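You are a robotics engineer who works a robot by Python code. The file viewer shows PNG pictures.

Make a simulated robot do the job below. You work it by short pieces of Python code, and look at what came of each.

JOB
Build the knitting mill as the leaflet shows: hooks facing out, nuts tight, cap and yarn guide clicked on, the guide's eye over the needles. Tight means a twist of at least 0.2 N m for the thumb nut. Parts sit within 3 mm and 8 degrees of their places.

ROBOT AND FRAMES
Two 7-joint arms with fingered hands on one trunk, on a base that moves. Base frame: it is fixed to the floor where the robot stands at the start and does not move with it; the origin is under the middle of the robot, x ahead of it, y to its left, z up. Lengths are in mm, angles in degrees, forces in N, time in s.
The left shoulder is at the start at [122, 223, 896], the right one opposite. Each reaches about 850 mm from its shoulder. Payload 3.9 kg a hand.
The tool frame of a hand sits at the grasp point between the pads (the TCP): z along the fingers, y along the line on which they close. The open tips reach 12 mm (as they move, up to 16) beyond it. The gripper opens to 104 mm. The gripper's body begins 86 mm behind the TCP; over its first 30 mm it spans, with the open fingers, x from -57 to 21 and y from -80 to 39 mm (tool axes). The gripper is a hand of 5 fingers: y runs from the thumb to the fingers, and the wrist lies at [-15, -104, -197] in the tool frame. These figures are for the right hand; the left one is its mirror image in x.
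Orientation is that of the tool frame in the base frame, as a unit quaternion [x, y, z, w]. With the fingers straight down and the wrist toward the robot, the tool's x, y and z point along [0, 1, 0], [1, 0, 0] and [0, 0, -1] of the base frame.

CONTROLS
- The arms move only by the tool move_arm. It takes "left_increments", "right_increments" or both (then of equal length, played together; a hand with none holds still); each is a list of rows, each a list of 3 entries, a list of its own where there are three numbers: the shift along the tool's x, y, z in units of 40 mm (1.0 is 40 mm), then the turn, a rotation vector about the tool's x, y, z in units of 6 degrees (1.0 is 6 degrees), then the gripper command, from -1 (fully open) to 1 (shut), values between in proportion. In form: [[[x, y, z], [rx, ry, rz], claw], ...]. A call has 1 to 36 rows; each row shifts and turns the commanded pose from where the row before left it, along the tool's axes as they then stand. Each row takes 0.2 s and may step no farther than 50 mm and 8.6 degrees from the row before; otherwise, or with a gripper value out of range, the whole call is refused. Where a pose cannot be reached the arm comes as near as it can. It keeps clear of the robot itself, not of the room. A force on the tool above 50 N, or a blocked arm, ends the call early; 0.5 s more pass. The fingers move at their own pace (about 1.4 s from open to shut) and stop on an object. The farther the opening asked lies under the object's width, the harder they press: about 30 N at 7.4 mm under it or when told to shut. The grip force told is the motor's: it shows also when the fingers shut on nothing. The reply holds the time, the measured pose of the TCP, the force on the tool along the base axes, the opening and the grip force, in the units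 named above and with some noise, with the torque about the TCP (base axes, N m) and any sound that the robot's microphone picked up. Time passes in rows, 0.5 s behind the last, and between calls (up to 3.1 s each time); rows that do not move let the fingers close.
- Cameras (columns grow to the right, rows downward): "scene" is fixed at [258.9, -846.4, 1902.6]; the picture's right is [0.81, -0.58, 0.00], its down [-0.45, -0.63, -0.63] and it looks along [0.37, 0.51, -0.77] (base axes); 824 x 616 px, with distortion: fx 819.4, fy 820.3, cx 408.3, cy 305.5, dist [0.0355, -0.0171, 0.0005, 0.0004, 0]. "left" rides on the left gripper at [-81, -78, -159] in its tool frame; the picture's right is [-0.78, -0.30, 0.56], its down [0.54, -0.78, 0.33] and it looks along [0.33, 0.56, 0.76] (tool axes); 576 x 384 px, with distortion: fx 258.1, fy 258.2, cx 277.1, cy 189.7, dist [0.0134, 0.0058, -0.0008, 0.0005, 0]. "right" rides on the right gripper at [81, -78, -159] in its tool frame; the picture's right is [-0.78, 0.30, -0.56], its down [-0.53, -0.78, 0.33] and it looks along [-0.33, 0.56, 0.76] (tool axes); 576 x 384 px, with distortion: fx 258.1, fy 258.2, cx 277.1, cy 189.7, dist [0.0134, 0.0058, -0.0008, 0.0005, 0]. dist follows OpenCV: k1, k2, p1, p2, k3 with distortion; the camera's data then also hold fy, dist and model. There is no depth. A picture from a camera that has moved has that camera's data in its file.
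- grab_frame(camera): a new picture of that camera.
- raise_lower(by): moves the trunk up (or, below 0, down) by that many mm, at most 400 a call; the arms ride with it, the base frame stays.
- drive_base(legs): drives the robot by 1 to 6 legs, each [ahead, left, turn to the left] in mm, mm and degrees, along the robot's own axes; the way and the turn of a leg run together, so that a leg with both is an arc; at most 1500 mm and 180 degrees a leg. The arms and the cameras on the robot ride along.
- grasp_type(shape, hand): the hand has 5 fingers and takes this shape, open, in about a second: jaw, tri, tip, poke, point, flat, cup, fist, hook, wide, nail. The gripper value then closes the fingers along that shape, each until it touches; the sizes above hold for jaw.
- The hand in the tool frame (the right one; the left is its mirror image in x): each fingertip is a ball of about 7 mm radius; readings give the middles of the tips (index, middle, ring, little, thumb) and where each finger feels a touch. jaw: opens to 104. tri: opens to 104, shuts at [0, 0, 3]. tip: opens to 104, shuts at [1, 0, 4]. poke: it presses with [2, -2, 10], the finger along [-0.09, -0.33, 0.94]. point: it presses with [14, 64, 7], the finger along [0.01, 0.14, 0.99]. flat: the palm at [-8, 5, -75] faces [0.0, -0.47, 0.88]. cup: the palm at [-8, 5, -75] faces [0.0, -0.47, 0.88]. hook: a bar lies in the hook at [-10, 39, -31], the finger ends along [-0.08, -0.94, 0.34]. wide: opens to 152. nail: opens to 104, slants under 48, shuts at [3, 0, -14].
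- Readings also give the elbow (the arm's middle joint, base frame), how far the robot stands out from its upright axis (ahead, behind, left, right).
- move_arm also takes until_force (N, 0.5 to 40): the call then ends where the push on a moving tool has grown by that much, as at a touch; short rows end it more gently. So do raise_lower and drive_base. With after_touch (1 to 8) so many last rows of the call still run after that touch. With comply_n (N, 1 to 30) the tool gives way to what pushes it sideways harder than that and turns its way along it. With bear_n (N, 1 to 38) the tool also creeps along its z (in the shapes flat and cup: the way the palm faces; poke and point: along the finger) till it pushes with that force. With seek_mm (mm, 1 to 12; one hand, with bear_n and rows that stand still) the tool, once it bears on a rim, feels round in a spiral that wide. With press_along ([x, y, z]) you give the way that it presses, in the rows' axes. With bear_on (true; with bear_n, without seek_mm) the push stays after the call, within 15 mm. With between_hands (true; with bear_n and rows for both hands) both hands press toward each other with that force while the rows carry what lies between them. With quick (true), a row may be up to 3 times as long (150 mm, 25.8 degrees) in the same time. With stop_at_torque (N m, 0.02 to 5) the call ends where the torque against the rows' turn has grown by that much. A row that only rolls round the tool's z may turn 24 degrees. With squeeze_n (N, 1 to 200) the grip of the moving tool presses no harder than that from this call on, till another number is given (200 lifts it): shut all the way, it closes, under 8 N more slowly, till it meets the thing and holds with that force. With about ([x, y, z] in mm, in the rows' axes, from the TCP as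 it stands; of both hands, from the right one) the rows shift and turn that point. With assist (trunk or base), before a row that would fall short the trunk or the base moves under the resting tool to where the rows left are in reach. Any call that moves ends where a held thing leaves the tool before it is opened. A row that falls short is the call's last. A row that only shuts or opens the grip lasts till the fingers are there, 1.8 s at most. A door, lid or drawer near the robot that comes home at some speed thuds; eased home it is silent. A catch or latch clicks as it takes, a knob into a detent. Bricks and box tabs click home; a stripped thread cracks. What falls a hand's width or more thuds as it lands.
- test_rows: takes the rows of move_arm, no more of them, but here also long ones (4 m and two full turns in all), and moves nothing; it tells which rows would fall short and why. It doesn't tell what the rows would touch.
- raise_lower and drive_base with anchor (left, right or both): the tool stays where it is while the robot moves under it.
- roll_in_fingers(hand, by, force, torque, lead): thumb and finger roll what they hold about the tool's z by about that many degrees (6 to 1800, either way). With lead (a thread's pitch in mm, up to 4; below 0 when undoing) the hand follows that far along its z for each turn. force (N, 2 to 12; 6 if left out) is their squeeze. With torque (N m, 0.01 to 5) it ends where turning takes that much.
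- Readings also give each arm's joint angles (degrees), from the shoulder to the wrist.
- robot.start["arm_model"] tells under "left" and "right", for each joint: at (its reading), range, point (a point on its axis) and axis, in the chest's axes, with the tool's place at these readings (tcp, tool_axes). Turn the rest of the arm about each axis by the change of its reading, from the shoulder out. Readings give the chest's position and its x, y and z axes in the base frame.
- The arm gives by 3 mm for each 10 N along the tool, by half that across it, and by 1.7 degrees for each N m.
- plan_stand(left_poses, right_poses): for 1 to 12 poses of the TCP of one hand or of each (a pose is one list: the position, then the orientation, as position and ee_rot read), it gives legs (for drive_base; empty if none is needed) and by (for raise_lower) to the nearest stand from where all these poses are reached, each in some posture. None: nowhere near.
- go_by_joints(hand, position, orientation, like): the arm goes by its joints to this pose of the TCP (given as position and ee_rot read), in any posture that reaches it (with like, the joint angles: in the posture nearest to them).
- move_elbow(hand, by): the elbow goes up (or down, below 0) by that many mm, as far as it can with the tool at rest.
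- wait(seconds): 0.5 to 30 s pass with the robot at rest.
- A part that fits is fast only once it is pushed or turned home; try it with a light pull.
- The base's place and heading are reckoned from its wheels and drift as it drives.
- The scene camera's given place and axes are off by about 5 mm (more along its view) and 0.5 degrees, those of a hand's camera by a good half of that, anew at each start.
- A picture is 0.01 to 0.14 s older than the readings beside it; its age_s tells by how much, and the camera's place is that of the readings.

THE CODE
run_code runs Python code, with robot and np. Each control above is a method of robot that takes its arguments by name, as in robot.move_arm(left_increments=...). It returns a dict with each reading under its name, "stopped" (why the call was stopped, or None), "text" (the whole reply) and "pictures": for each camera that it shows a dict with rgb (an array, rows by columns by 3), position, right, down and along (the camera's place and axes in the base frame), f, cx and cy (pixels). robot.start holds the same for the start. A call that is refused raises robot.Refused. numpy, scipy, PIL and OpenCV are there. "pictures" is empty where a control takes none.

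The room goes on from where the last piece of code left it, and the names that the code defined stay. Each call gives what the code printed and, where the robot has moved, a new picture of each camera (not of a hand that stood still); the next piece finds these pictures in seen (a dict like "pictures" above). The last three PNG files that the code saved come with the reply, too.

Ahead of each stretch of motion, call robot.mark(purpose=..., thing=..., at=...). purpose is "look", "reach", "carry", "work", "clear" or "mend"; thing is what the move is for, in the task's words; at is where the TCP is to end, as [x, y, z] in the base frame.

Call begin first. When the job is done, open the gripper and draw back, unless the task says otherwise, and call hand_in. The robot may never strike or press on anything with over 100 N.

Request:
begin()

```text
The code runs in /workdir/runs/start0.
time: 0.0
left_position: [598.3, 135.8, 1020.0]
left_ee_rot: [0.707, 0.707, -0.001, 0.0]
left_wrist_force: [-0.4, 0.1, -0.8]
left_wrist_torque: [0.04, -0.02, 0.0]
left_gripper_width: 103.8
left_finger_force: 0.0
left_shape: jaw
left_fingertips: [[-6.2, 58.0, 3.0], [11.6, 58.9, 4.3], [28.7, 59.7, 0.0], [43.7, 57.2, -18.6], [0.2, -58.9, 1.8]]
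left_joint angles: [131.8, 24.8, -53.0, 83.9, 68.0, -115.4, 48.5]
left_elbow: [408.5, 345.3, 1002.9]
right_position: [436.9, -370.5, 1044.5]
right_ee_rot: [0.707, 0.707, 0.0, 0.001]
right_wrist_force: [0.8, 0.4, 0.1]
right_wrist_torque: [-0.05, 0.02, 0.01]
right_gripper_width: 103.6
right_finger_force: 0.0
right_shape: jaw
right_fingertips: [[6.6, 57.8, 3.3], [-10.3, 59.5, 3.8], [-28.0, 59.3, -0.6], [-42.2, 58.0, -19.4], [0.2, -59.0, 2.6]]
right_joint angles: [156.3, 68.2, -69.0, 100.3, -82.7, 115.4, -145.9]
right_elbow: [221.2, -522.6, 999.0]
trunk travel left (down, up): [-50.0, 341.0]
robot x, y, heading: [-1.9, -1.9, -0.3]
stands out: [674.0, 457.0, 425.0, 592.0]
chest position: [88.8, -1.0, 910.1]
chest axes: [[0.916, 0.0005, -0.4012], [0.0, 1.0, 0.0012], [0.4012, -0.0011, 0.916]]
at 0 s; pictures: scene, right, left
```

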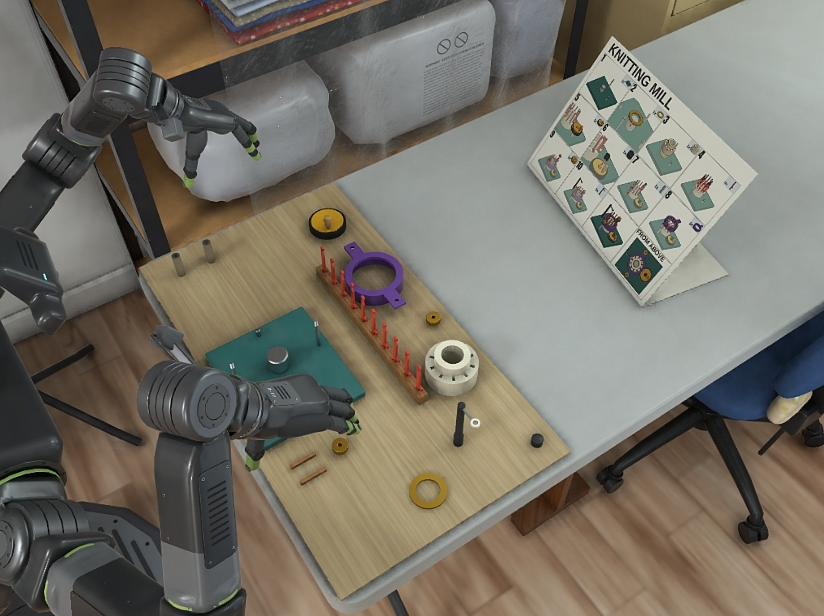

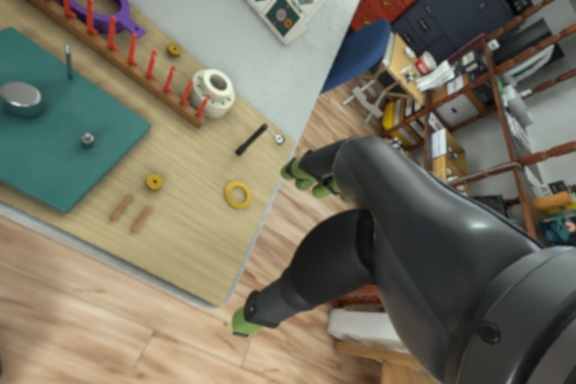

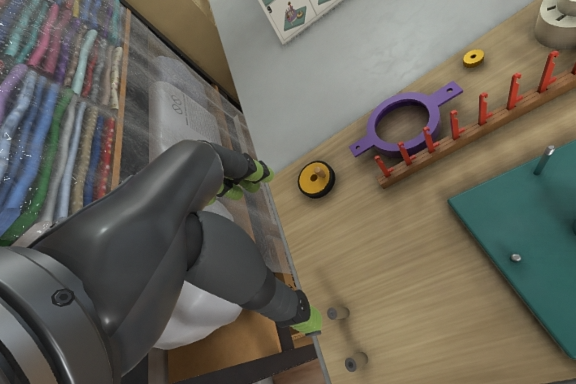

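```python
from PIL import Image
import numpy as np, cv2
S=robot.start
print(S.keys())
for k,v in S['pictures'].items():
    print(k,{a:(b if a!='rgb' else b.shape) for a,b in v.items()})
print(S['arm_model'])
def crop(img,box,scale,name):
    im=Image.fromarray(img).crop(box)
    im=im.resize((int(im.width*scale),int(im.height*scale)),Image.LANCZOS)
    im.save(name)
sc=S['pictures']['scene']['rgb']
crop(sc,(515,25,770,315),4,'a.png')
crop(sc,(130,170,590,610),2.5,'b.png')
```

```text
dict_keys(['stopped', 'text', 'time', 'left_position', 'left_ee_rot', 'left_wrist_force', 'left_wrist_torque', 'left_gripper_width', 'left_finger_force', 'left_shape', 'left_fingertips', 'left_joint angles', 'left_elbow', 'right_position', 'right_ee_rot', 'right_wrist_force', 'right_wrist_torque', 'right_gripper_width', 'right_finger_force', 'right_shape', 'right_fingertips', 'right_joint angles', 'right_elbow', 'trunk travel left (down, up)', 'robot x, y, heading', 'stands out', 'chest position', 'chest axes', 'pictures', 'arm_model'])
scene {'position': array([ 258.9, -846.4, 1902.6]), 'right': array([ 0.8115, -0.5843,  0.    ]), 'down': array([-0.4518, -0.6275, -0.6342]), 'along': array([ 0.3705,  0.5146, -0.7732]), 'f': 819.4, 'cx': 408.3, 'cy': 305.5, 'fy': 820.3, 'dist': array([ 0.0355, -0.0171,  0.0005,  0.0004,  0.    ]), 'model': 'radial', 'age_s': 0.133, 'rgb': (616, 824, 3)}
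right {'position': array([ 358.2, -290.1, 1203.3]), 'right': array([ 0.2964, -0.7755,  0.5575]), 'down': array([-0.7773, -0.5351, -0.3311]), 'along': array([ 0.555 , -0.3352, -0.7613]), 'f': 258.1, 'cx': 277.1, 'cy': 189.7, 'fy': 258.2, 'dist': array([ 0.0134,  0.0058, -0.0008,  0.0005,  0.    ]), 'model': 'radial', 'age_s': 0.107, 'rgb': (384, 576, 3)}
left {'position': array([ 521. ,   53.9, 1181.4]), 'right': array([-0.2957, -0.776 , -0.557 ]), 'down': array([-0.7781,  0.534 , -0.3309]), 'along': array([ 0.5542,  0.3356, -0.7618]), 'f': 258.1, 'cx': 277.1, 'cy': 189.7, 'fy': 258.2, 'dist': array([ 0.0134,  0.0058, -0.0008,  0.0005,  0.    ]), 'model': 'radial', 'age_s': 0.119, 'rgb': (384, 576, 3)}
{'left': {'at': [131.82, 24.82, -52.97, 83.89, 67.96, -115.42, 48.5], 'range': [[-66.0, 170.0], [-23.0, 147.0], [-147.0, 147.0], [2.0, 144.0], [-164.0, 164.0], [-115.0, 115.0], [-172.0, 172.0]], 'point': [[37.0, 154.6, -0.4], [37.0, 224.1, -0.5], [103.3, 265.4, 59.2], [255.0, 347.3, 211.8], [260.8, 291.8, 293.4], [244.0, 153.0, 444.2], [292.0, 153.0, 417.3]], 'axis': [[-0.0005, -1.0, 0.0011], [-0.6692, 0.0011, 0.7431], [-0.6747, -0.4202, -0.6069], [0.7218, -0.5473, -0.4235], [0.0816, 0.675, -0.7333], [-0.3661, -0.664, -0.652], [-0.8723, 0.0008, 0.489]], 'slides': [False, False, False, False, False, False, False], 'tcp': [419.0, 137.8, 305.7], 'tool_axes': [[-0.0002, 1.0, -0.0021], [0.9155, 0.0011, 0.4024], [0.4024, -0.0018, -0.9155]]}, 'right': {'at': [156.31, 68.16, -69.02, 100.28, -82.74, 115.4, -145.87], 'range': [[-66.0, 170.0], [-23.0, 147.0], [-147.0, 147.0], [2.0, 144.0], [-164.0, 164.0], [-115.0, 115.0], [-172.0, 172.0]], 'point': [[36.8, -152.5, -0.1], [36.8, -222.0, 0.0], [51.3, -313.2, 33.6], [85.6, -519.0, 130.8], [87.7, -486.9, 224.2], [85.8, -382.3, 401.3], [133.8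, -382.4, 374.5]], 'axis': [[-0.0005, -1.0, 0.0011], [0.9171, -0.0008, -0.3988], [0.1479, -0.9279, 0.3421], [-0.9888, -0.1326, 0.0677], [-0.0092, 0.5083, 0.8611], [-0.2724, 0.8273, -0.4913], [0.8731, -0.0021, -0.4875]], 'slides': [False, False, False, False, False, False, False], 'tcp': [261.0, -367.8, 263.0], 'tool_axes': [[0.0014, 1.0, -0.0017], [0.9148, -0.0006, 0.4039], [0.4039, -0.0021, -0.9148]]}}
at 0 s; pictures: a.png, b.png
```

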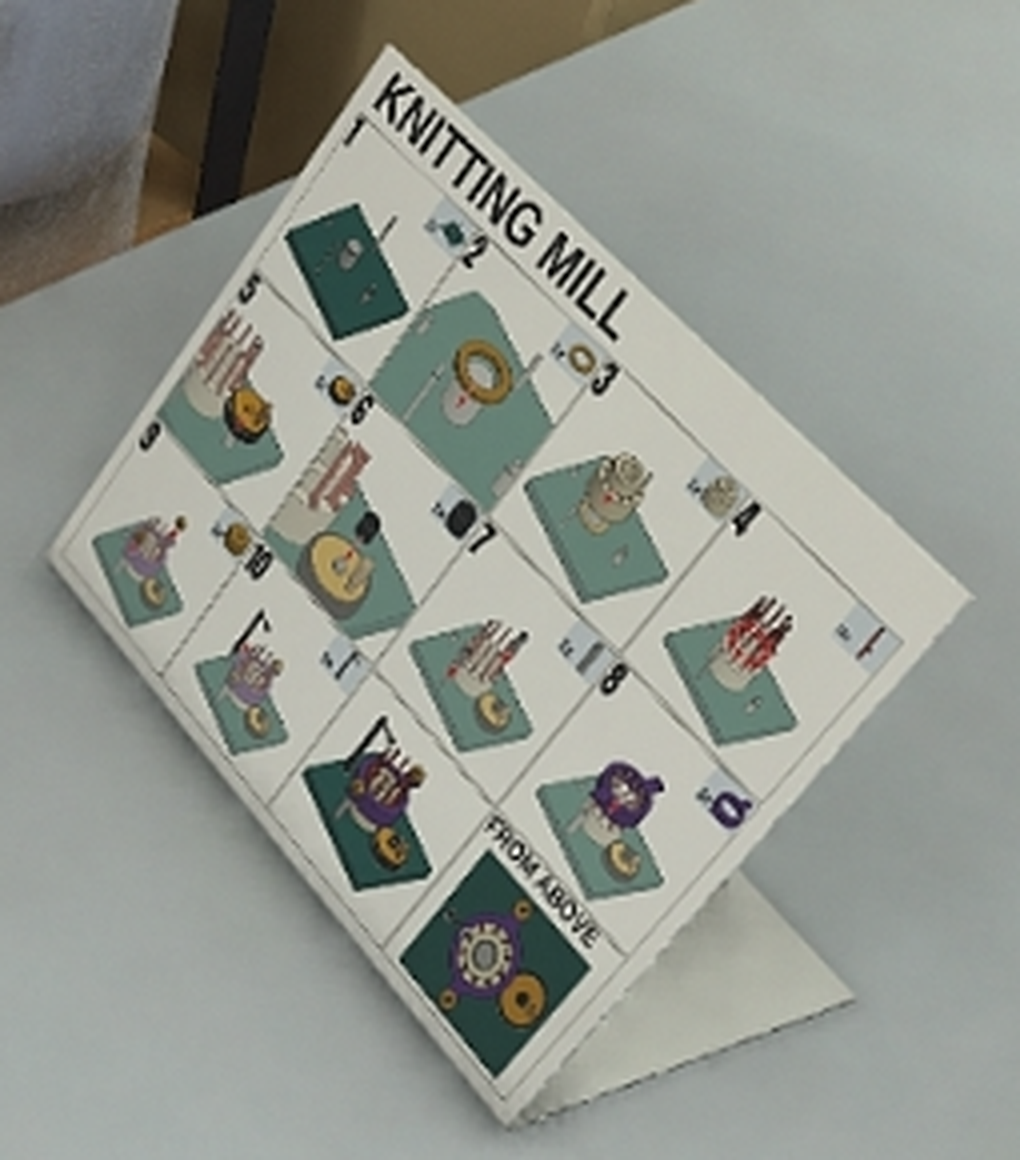

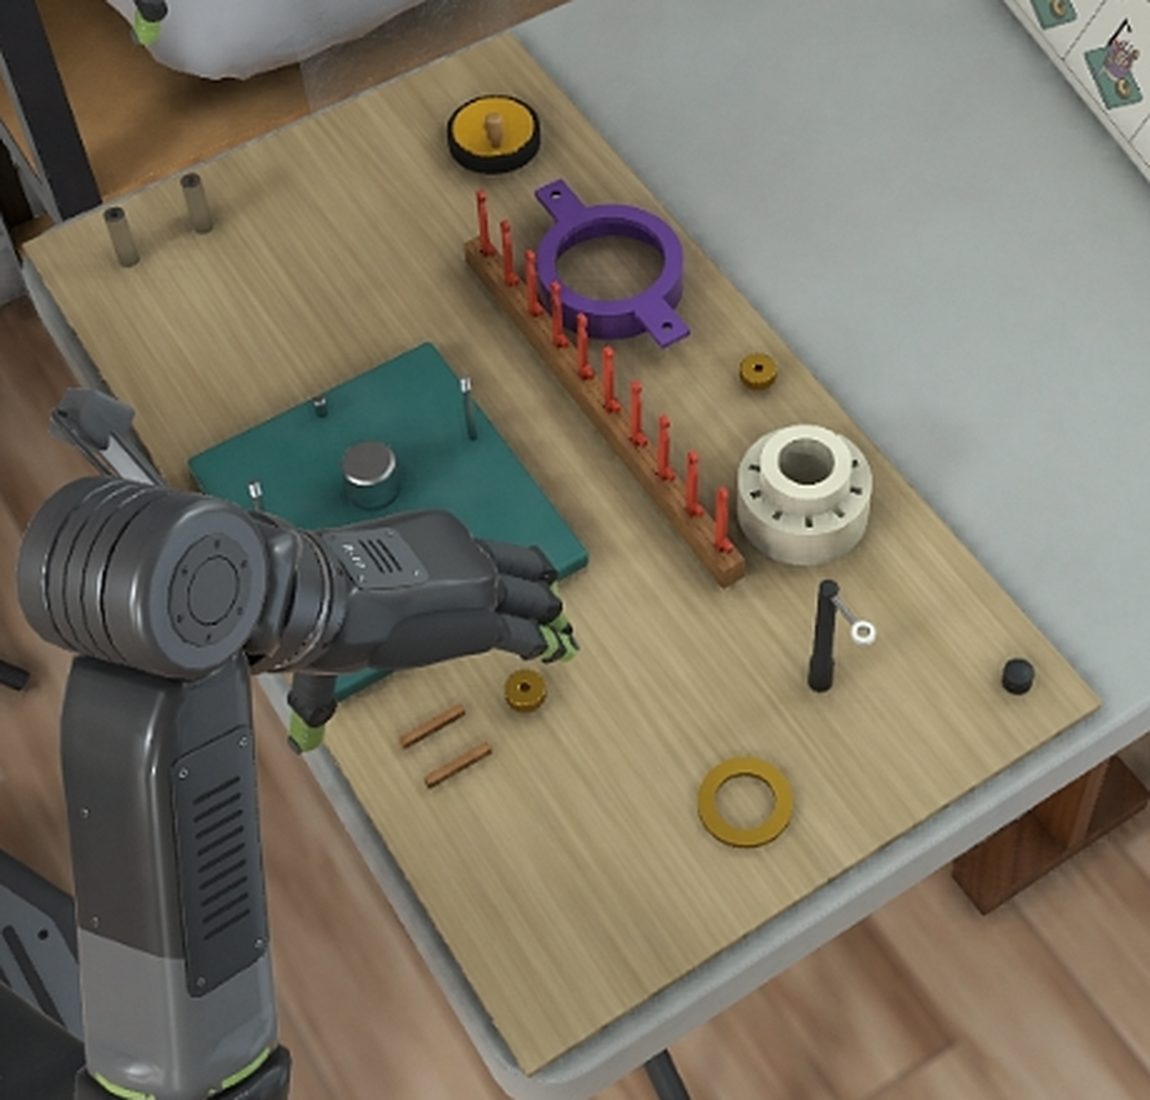

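```python
def avg(cam,n=8):
    fr=[robot.grab_frame(camera=cam)['pictures'][cam] for i in range(n)]
    p=dict(fr[-1]); p['rgb']=np.clip(np.mean([f['rgb'].astype(float) for f in fr],0)+.5,0,255).astype(np.uint8)
    p['position']=np.mean([f['position'] for f in fr],0)
    return p
sc0=avg('scene',12); r0=avg('right',8); l0=avg('left',8)
src=np.float32([[612,36],[758,174.5],[642,306],[527,164]])
W,H=1500,1200
dst=np.float32([[0,0],[W,0],[W,H],[0,H]])
M=cv2.getPerspectiveTransform(src,dst)
w=cv2.warpPerspective(sc0['rgb'],M,(W,H),flags=cv2.INTER_LANCZOS4)
Image.fromarray(w).save('a.png')
crop(r0['rgb'],(0,0,320,260),4,'b.png')
crop(l0['rgb'],(256,0,576,384),3.3,'c.png')
```

```text
at 0 s; pictures: a.png, b.png, c.png
```

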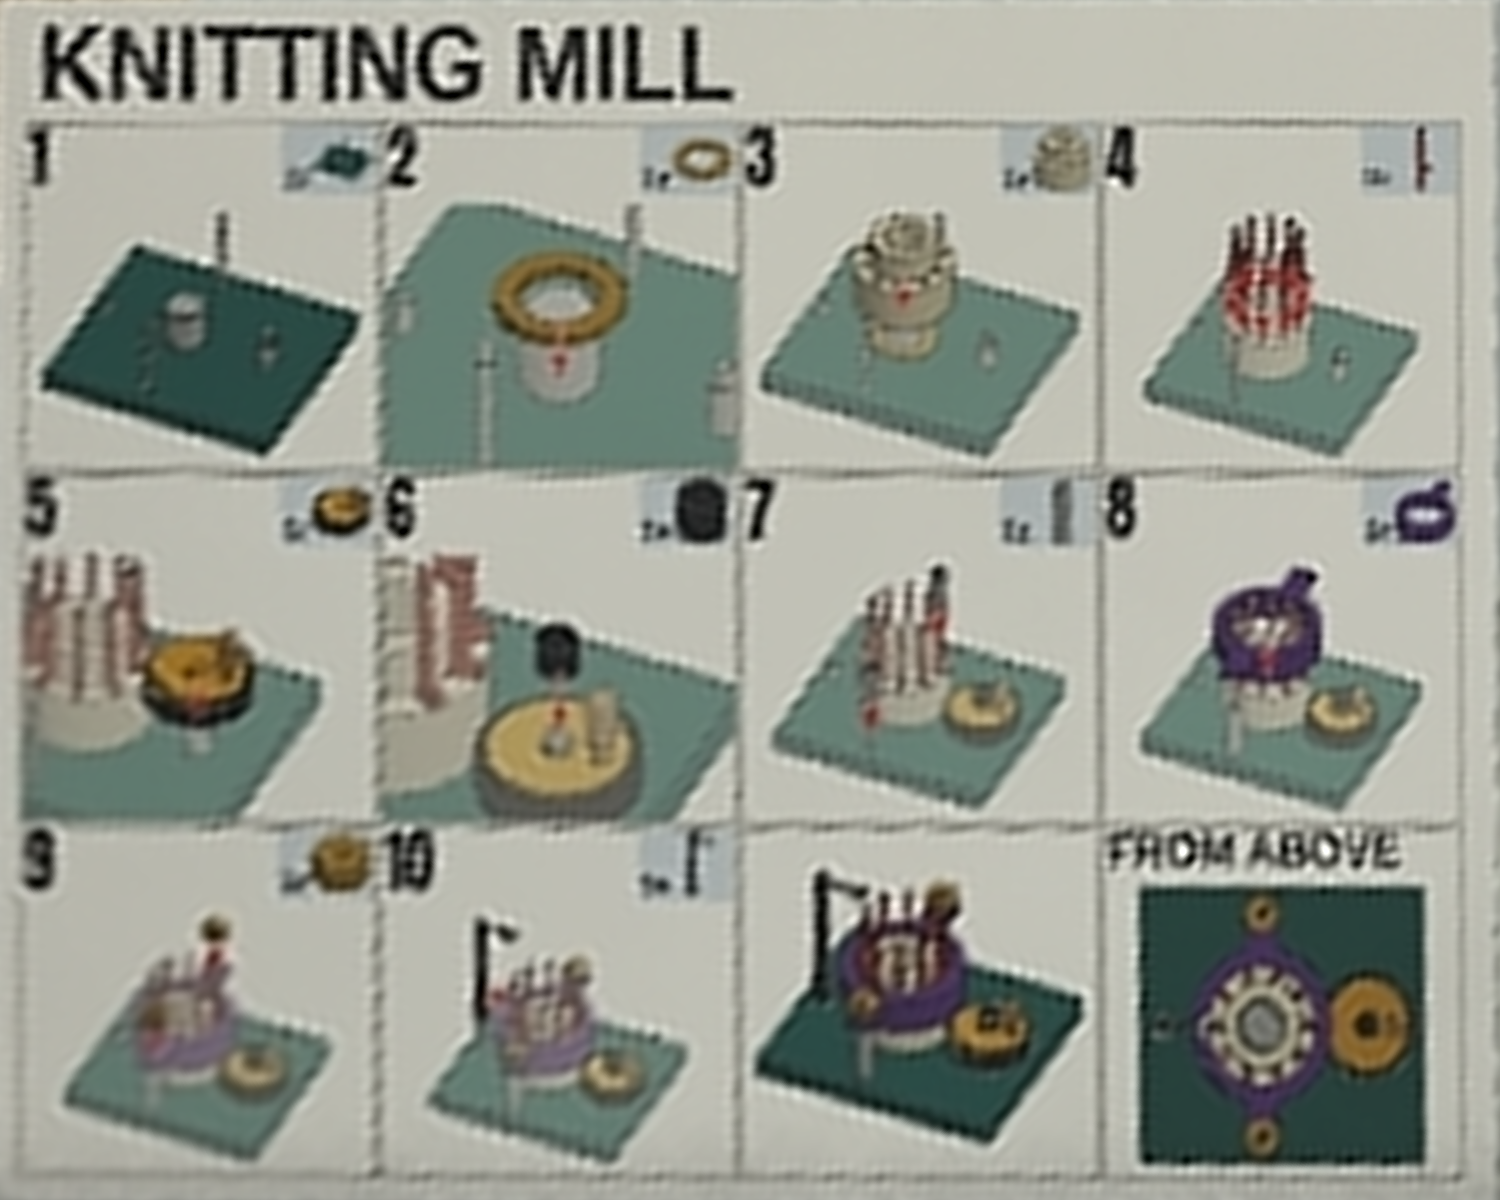

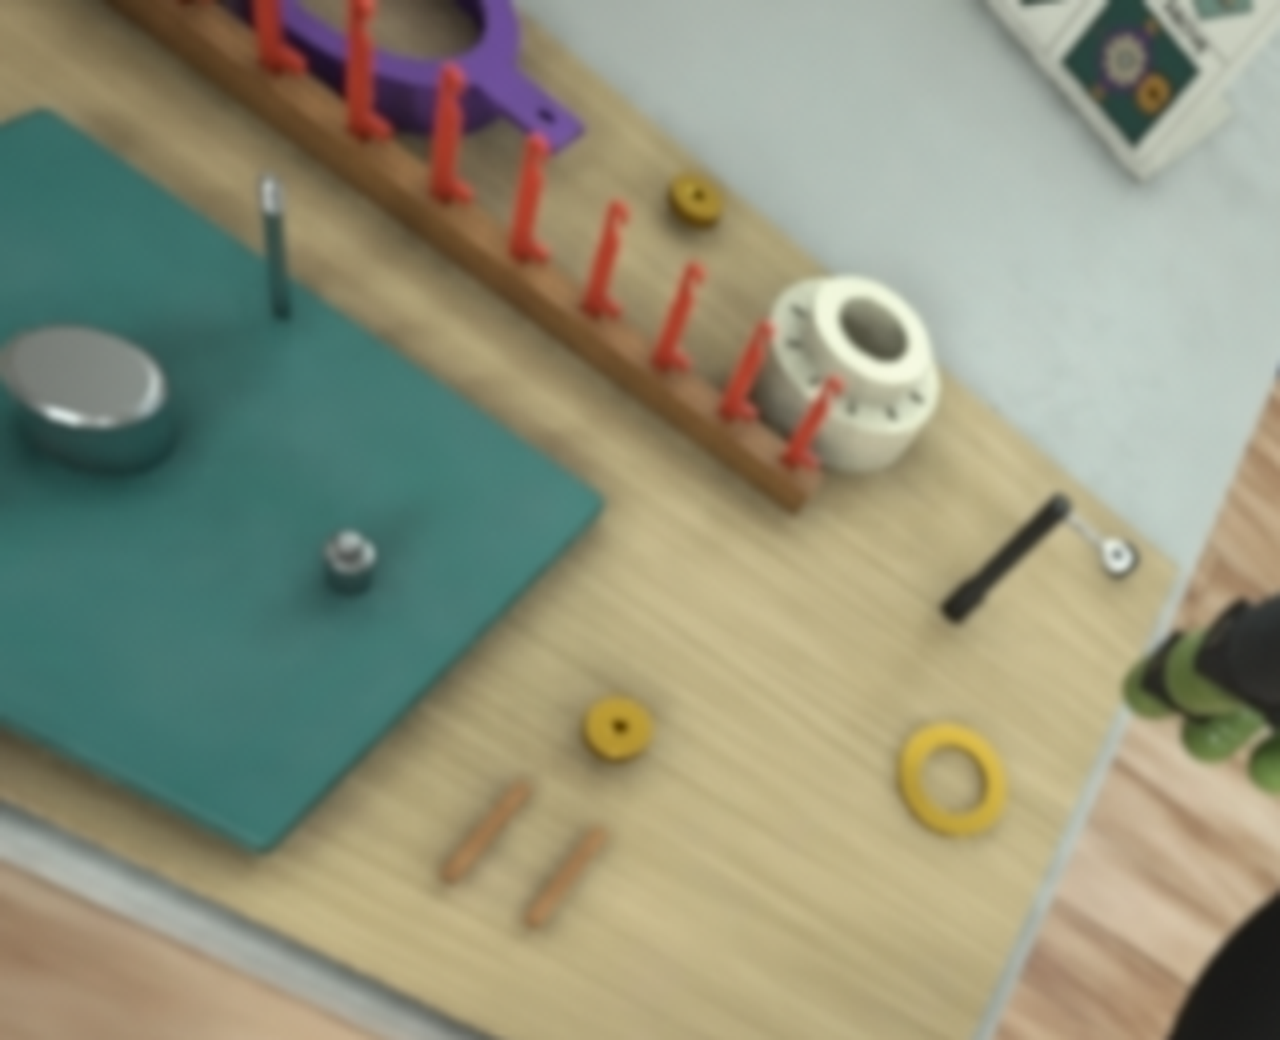

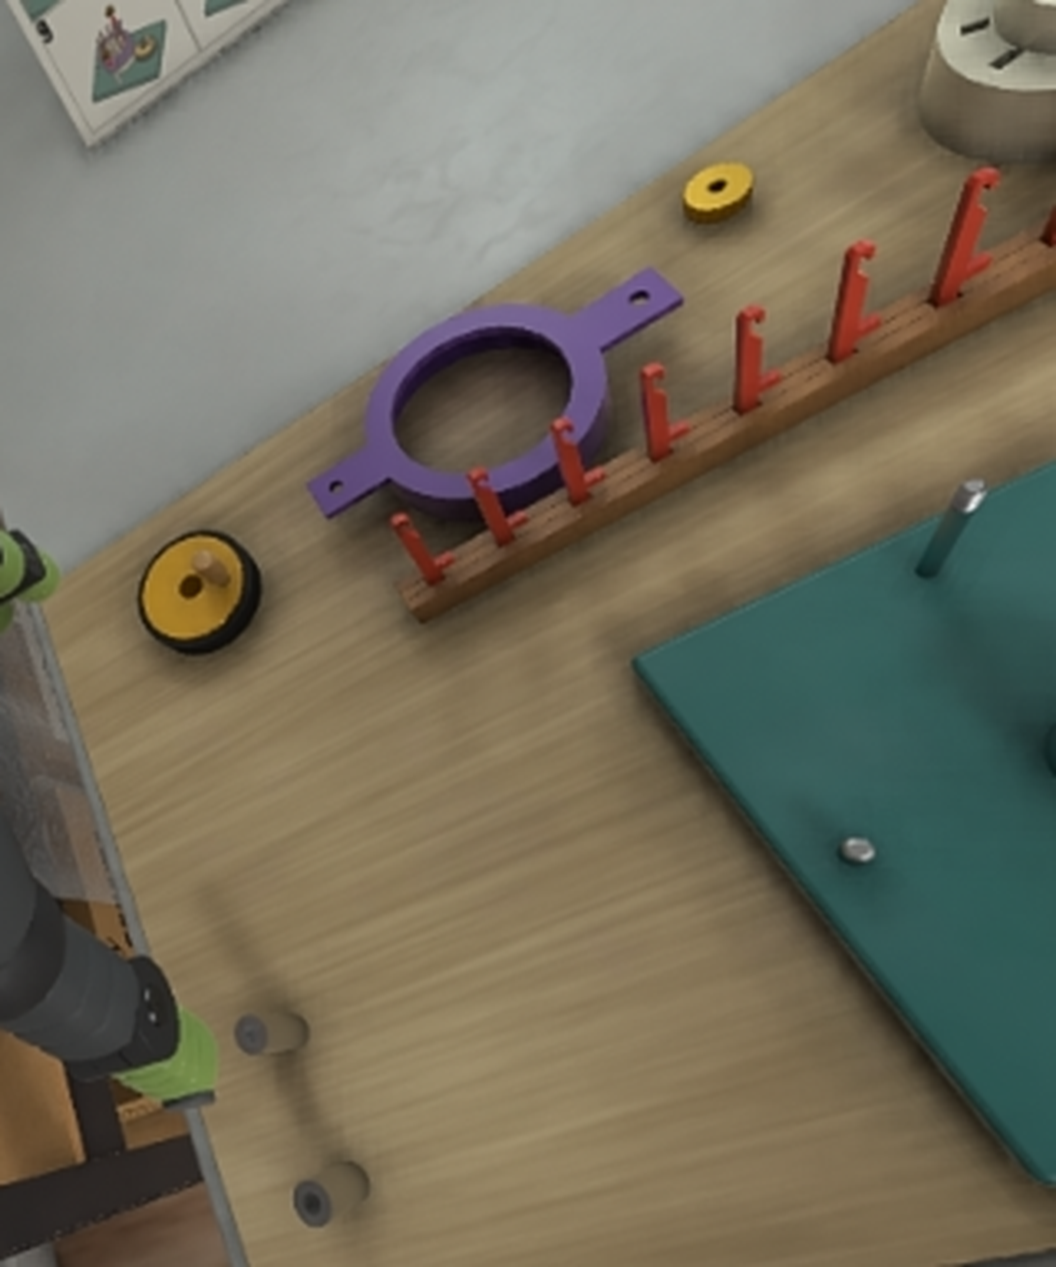

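```python
from scipy.spatial.transform import Rotation as Rot
from scipy.optimize import least_squares
from PIL import ImageDraw
np.set_printoptions(precision=2,suppress=True,linewidth=160)
def Kd(p): return np.array([[p['f'],0,p['cx']],[0,p['fy'],p['cy']],[0,0,1.]]),np.array(p['dist'],float)
def Rc(p):
    R=np.array([p['right'],p['down'],p['along']],float)
    u,s,vt=np.linalg.svd(R); return u@vt
def proj(p,X):
    X=np.atleast_2d(np.array(X,float)); K,d=Kd(p)
    Y=(X-p['position'])@Rc(p).T
    x=Y[:,0]/Y[:,2]; y=Y[:,1]/Y[:,2]; r2=x*x+y*y
    k=1+d[0]*r2+d[1]*r2*r2+d[4]*r2**3
    xd=x*k+2*d[2]*x*y+d[3]*(r2+2*x*x); yd=y*k+d[2]*(r2+2*y*y)+2*d[3]*x*y
    return np.c_[K[0,0]*xd+K[0,2],K[1,1]*yd+K[1,2]]
def ray(p,uv):
    K,d=Kd(p); uv=np.atleast_2d(np.array(uv,float))
    n=cv2.undistortPointsIter(uv.reshape(-1,1,2),K,d,None,None,(cv2.TERM_CRITERIA_COUNT|cv2.TERM_CRITERIA_EPS,50,1e-10)).reshape(-1,2)
    v=np.c_[n,np.ones(len(n))]@Rc(p); return v/np.linalg.norm(v,axis=1,keepdims=True)
def onz(p,uv,z):
    v=ray(p,uv); t=(z-p['position'][2])/v[:,2]; o=p['position']+v*t[:,None]
    return o[0] if len(o)==1 else o
def tri(obs):
    A=np.zeros((3,3));b=np.zeros(3)
    for p,uv in obs:
        v=ray(p,uv)[0]; P=np.eye(3)-np.outer(v,v); A+=P; b+=P@p['position']
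    X=np.linalg.solve(A,b)
    r=least_squares(lambda X:np.concatenate([proj(p,X)[0]-uv for p,uv in obs]),X)
    return r.x,r.fun
def view(p,box,scale,name,pts=None,lines=None,grid=10,gain=1.0):
    rgb=p['rgb'] if gain==1 else np.clip(p['rgb'].astype(float)*gain,0,255).astype(np.uint8)
    im=Image.fromarray(rgb).crop(box); im=im.resize((int(im.width*scale),int(im.height*scale)),Image.BICUBIC)
    d=ImageDraw.Draw(im)
    T=lambda u,v:((u-box[0]+.5)*scale,(v-box[1]+.5)*scale)
    if grid:
        for u in range((box[0]//grid+1)*grid,box[2],grid):
            x,_=T(u,0); d.line([x,0,x,8],fill='yellow'); d.text((x+2,8),str(u),fill='yellow')
        for v in range((box[1]//grid+1)*grid,box[3],grid):
            _,y=T(0,v); d.line([0,y,8,y],fill='yellow'); d.text((10,y-5),str(v),fill='yellow')
    if pts is not None:
        for u,v in proj(p,pts):
            x,y=T(u,v); d.line([x-4,y,x+4,y],fill='cyan'); d.line([x,y-4,x,y+4],fill='cyan')
    if lines is not None:
        for L in lines:
            d.line([T(u,v) for u,v in proj(p,L)],fill='cyan')
    if name: im.save(name)
    return im
def cs(x,y): return (130+x/2.5-.5,170+y/2.5-.5)
def cr(x,y): return (x/4-.5,y/4-.5)
def cl(x,y): return (256+x/3.3-.5,y/3.3-.5)
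P={'nutA':[(sc0,cs(759,367)),(r0,cr(698,195)),(l0,cl(717,186))],
'studFar':[(sc0,cs(465,381)),(r0,cr(269,183)),(l0,cl(973,488))],
'studFarB':[(sc0,cs(472,436)),(r0,cr(280,313)),(l0,cl(927,570))],
'cornerFL':[(sc0,cs(430,342)),(r0,cr(45,108)),(l0,cl(633,662))],
'cornerFR':[(sc0,cs(588,556)),(r0,cr(605,502))],
'cornerNL':[(sc0,cs(189,463)),(l0,cl(1045,1185))],
'camHoleR':[(sc0,cs(667,325)),(r0,cr(546,116)),(l0,cl(639,296))],
'camHoleL':[(sc0,cs(555,194)),(l0,cl(336,486))],
'spindle':[(sc0,cs(369,463)),(r0,cr(80,376))],
'cyl':[(sc0,cs(806,460)),(r0,cr(874,329))],
'washer':[(sc0,cs(746,800)),(r0,cr(952,778))],
'nutB':[(sc0,cs(524,687)),(r0,cr(619,726))],
'guideTop':[(sc0,cs(828,587)),(r0,cr(1060,503))],
'guideBot':[(sc0,cs(820,683)),(r0,cr(953,612))],
'eye':[(sc0,cs(863,631)),(r0,cr(1117,555))],
'sp1':[(sc0,cs(191,178)),(l0,cl(251,1034))],
'sp2':[(sc0,cs(114,212)),(l0,cl(312,1203))],
'sp1b':[(sc0,cs(203,226)),(l0,cl(292,1029))],
'peg':[(sc0,cs(320,401)),(l0,cl(857,849))],
'crank':[(sc0,cs(493,118)),(l0,cl(203,560))],
'n1':[(sc0,cs(481,193)),(l0,cl(400,516))],
'n10':[(sc0,cs(722,491)),(r0,cr(832,383))],
'boardFR':[(sc0,cs(1101,707)),(r0,cr(1178,572))],
}
for k,o in P.items():
    X,r=tri(o); print(k,X,r)
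```

```text
nutA [ 812.07 -150.14  782.51] [-0.67  2.69 -0.13 -1.47 -0.85 -0.92]
studFar [617.28 -88.77 849.29] [-0.29  2.41  0.25 -1.6  -0.13 -0.02]
studFarB [617.28 -88.21 786.58] [-0.01  3.09 -0.08 -2.4  -0.03 -0.06]
cornerFL [636.77   1.28 783.31] [-0.47  3.29  0.15 -1.82 -0.41 -0.43]
cornerFR [ 628.87 -210.26  783.56] [-0.46  2.07  0.16 -2.19]
cornerNL [455.35   8.64 786.88] [ 0.15 -0.02 -0.01  0.08]
camHoleR [775.07 -92.33 797.23] [-0.41  2.91  0.04 -1.74 -0.65 -0.58]
camHoleL [778.54  57.16 803.18] [-0.96  1.51 -1.15 -1.14]
spindle [543.72 -82.   807.85] [-0.17  3.24  0.01 -2.33]
cyl [ 771.59 -255.12  824.86] [-0.02  1.94 -0.08 -2.14]
washer [ 613.2  -402.78  772.87] [-0.73  1.32  0.4  -1.97]
nutB [ 541.99 -267.99  787.4 ] [-1.    1.73  0.43 -2.05]
guideTop [ 700.37 -364.05  878.44] [-0.32  1.71  0.11 -2.06]
guideBot [ 700.01 -364.74  769.58] [-0.41  1.25  0.2  -1.76]
eye [ 698.73 -398.76  877.09] [-0.43  1.8   0.17 -2.31]
sp1 [561.41 194.41 839.81] [-0.21  0.06 -0.01 -0.14]
sp2 [505.24 198.84 835.65] [ 1.14  0.02 -0.16  0.65]
sp1b [562.71 198.13 785.43] [ 0.37 -0.1   0.02  0.27]
peg [545.53 -10.61 805.76] [-0.73  0.3  -0.08 -0.45]
crank [772.54 130.38 824.81] [-1.06  1.97 -1.53 -1.33]
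n1 [710.64  42.74 858.72] [-1.13  1.48 -0.92 -1.07]
n10 [ 702.08 -257.24  849.54] [-0.15  2.27 -0.01 -2.35]
boardFR [ 833.76 -478.46  766.41] [-0.23  0.88  0.12 -1.47]
at 0 s; pictures: none, as the robot has not moved
```

```python
AM=S['arm_model']
def fk_chest(h,q,full=False):
    m=AM[h]; R=np.eye(3); t=np.zeros(3); pts=[];axs=[]
    for i in range(7):
        a=np.array(m['axis'][i]); a/=np.linalg.norm(a); p=np.array(m['point'][i])
        pts.append(R@p+t); axs.append(R@a)
        Ri=Rot.from_rotvec(a*np.radians(q[i]-m['at'][i])).as_matrix()
        t=R@(p-Ri@p)+t; R=R@Ri
    u,s,vt=np.linalg.svd(np.array(m['tool_axes']).T)
    pos=R@np.array(m['tcp'])+t; Rt=R@(u@vt)
    return (pos,Rt,np.array(pts),np.array(axs)) if full else (pos,Rt)
def chest(r):
    u,s,vt=np.linalg.svd(np.array(r['chest axes']).T); return np.array(r['chest position']),u@vt
def Ryaw(psi):
    # fingers down; psi = heading of tool y (thumb->fingers) in the base frame
    R0=np.array([[0,1,0],[1,0,0],[0,0,-1.]]).T
    return Rot.from_euler('z',psi,degrees=True).as_matrix()@R0
def ik(h,pos,R,ch,q0,iters=150,margin=2):
    cp,cR=ch; pt=cR.T@(np.array(pos)-cp); Rt=cR.T@R
    lim=np.array(AM[h]['range']); lo=lim[:,0]+margin; hi=lim[:,1]-margin
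    q=np.clip(np.array(q0,float),lo,hi)
    for it in range(iters):
        p,Rr,pts,axs=fk_chest(h,q,True)
        e=np.r_[(pt-p)/200,Rot.from_matrix(Rt@Rr.T).as_rotvec()]
        if np.linalg.norm(e)<1e-3: break
        J=np.r_[np.cross(axs,p-pts).T/200,axs.T]
        act=np.ones(7)
        for k in range(3):
            Ja=J*act
            dq=Ja.T@np.linalg.solve(Ja@Ja.T+1e-3*np.eye(6),e)
            bad=((q<=lo+1e-6)&(dq<0))|((q>=hi-1e-6)&(dq>0))
            if not bad.any(): break
            act[bad]=0
        dq=np.degrees(dq); dq*=min(1,15/np.abs(dq).max())
        q=np.clip(q+dq,lo,hi)
    return q,np.linalg.norm(e),cR@pts[3]+cp
ch0=chest(S)
for h in ['left','right']:
    p,R=fk_chest(h,S[h+'_joint angles']); print(ch0[1]@p+ch0[0],S[h+'_position'])
for dz in [0,100,200]:
  ch=(ch0[0]+[0,0,dz],ch0[1])
  for h in ['right','left']:
    q,e,el=ik(h,[544,-82,880],Ryaw(0),ch,S[h+'_joint angles']); print(dz,h,0,q,round(e,3),el)
    for sg in (1,-1):
        qq=q; last=0
        for psi in range(10,200,10):
            qn,e,el=ik(h,[544,-82,880],Ryaw(sg*psi),ch,qq)
            if e>2e-3: break
            qq=qn; last=sg*psi; ell=el
        print('   to',last,qq,ell)
rs=[robot.grab_frame(camera='right') for i in range(6)]
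print(rs[0].keys())
for r in rs: print(r['pictures']['right']['position'],r['pictures']['right']['along']*1000)
```

```text
[ 595.22  136.35 1021.85] [598.3, 135.8, 1020.0]
[ 433.2  -369.04 1045.74] [436.9, -370.5, 1044.5]
0 right 0 [ 139.01   33.65  -84.84  111.82  -99.3    92.38 -102.45] 0.0 [ 377.72 -387.92 1019.01]
   to 50 [ 129.13   42.01  -75.97  105.92  -82.63   74.54 -161.78] [ 368.03 -427.83  968.92]
   to -120 [ 160.61   -5.68 -137.87   66.11  -36.14  113.    -19.46] [ 354.16 -177.29 1122.99]
0 left 0 [ 122.92    1.1   -66.72   92.01   61.18 -110.99   79.68] 0.0 [444.72 211.07 956.7 ]
   to 70 [ 152.38  -19.1  -110.58   56.39  112.35 -113.    132.13] [ 363.09   98.25 1080.24]
   to -150 [ 127.65   -9.08  -74.32   36.27  127.25 -113.    -88.37] [431.94 152.42 978.82]
100 right 0 [ 129.16   35.31  -91.3   119.85 -111.87   86.98  -94.68] 0.0 [ 391.06 -396.05 1070.04]
   to 50 [ 123.47   45.81  -86.72  113.72  -92.02   61.78 -158.78] [ 361.22 -443.98 1038.31]
   to -190 [ 140.43   11.41 -125.17   65.84  -24.32  100.83   51.3 ] [ 416.78 -271.83 1131.86]
100 left 0 [ 111.16    3.2   -72.83   99.62   51.75 -107.31   84.23] 0.0 [450.69 222.36 987.72]
   to 80 [ 138.18  -19.24 -108.98   59.28  106.24 -113.    149.34] [ 400.62   97.34 1115.86]
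   to -170 [ 122.93  -12.62  -91.77   35.2   132.18 -113.   -113.35] [ 433.71  132.06 1046.29]
200 right 0 [ 117.46   35.19  -97.96  121.88 -127.47   82.68  -88.88] 0.0 [ 401.11 -395.62 1111.73]
   to 50 [ 119.17   46.02 -100.32  115.67 -104.5    48.29 -154.05] [ 363.26 -445.06 1115.47]
   to -190 [ 119.78   16.84 -104.98   67.98  -47.63   99.54   59.35] [ 440.24 -299.45 1125.02]
200 left 0 [ 100.65    4.93  -80.49  101.48   41.27 -101.09   87.12] 0.0 [ 443.21  231.66 1025.51]
   to 90 [ 122.27  -20.53 -108.13   55.06   97.75 -113.    161.03] [ 420.14   90.49 1134.87]
   to -190 [ 116.63  -20.66 -109.28   27.26  132.35 -113.   -140.3 ] [ 422.37   89.91 1105.03]
dict_keys(['stopped', 'text', 'taken', 'pictures'])
[ 358.2 -290.1 1203.3] [ 555.  -335.2 -761.3]
[ 358.2 -290.1 1203.3] [ 555.  -335.2 -761.3]
[ 358.2 -290.1 1203.3] [ 555.  -335.2 -761.3]
[ 358.2 -290.1 1203.3] [ 555.  -335.2 -761.3]
[ 358.2 -290.1 1203.3] [ 555.  -335.2 -761.3]
[ 358.2 -290.1 1203.3] [ 555.  -335.2 -761.3]
at 0 s; pictures: none, as the robot has not moved
```

```python
a=robot.grab_frame(camera='scene')['pictures']['scene']['rgb'].astype(float); b=robot.grab_frame(camera='scene')['pictures']['scene']['rgb'].astype(float)
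print('frame noise',np.std(a-b))
view(sc0,(390,325,560,520),7,'a.png')
view(sc0,(295,195,455,345),8,'b.png')
view(sc0,(275,420,365,500),10,'c.png')
```

```text
frame noise 1.0861538232322976
at 0 s; pictures: a.png, b.png, c.png
```

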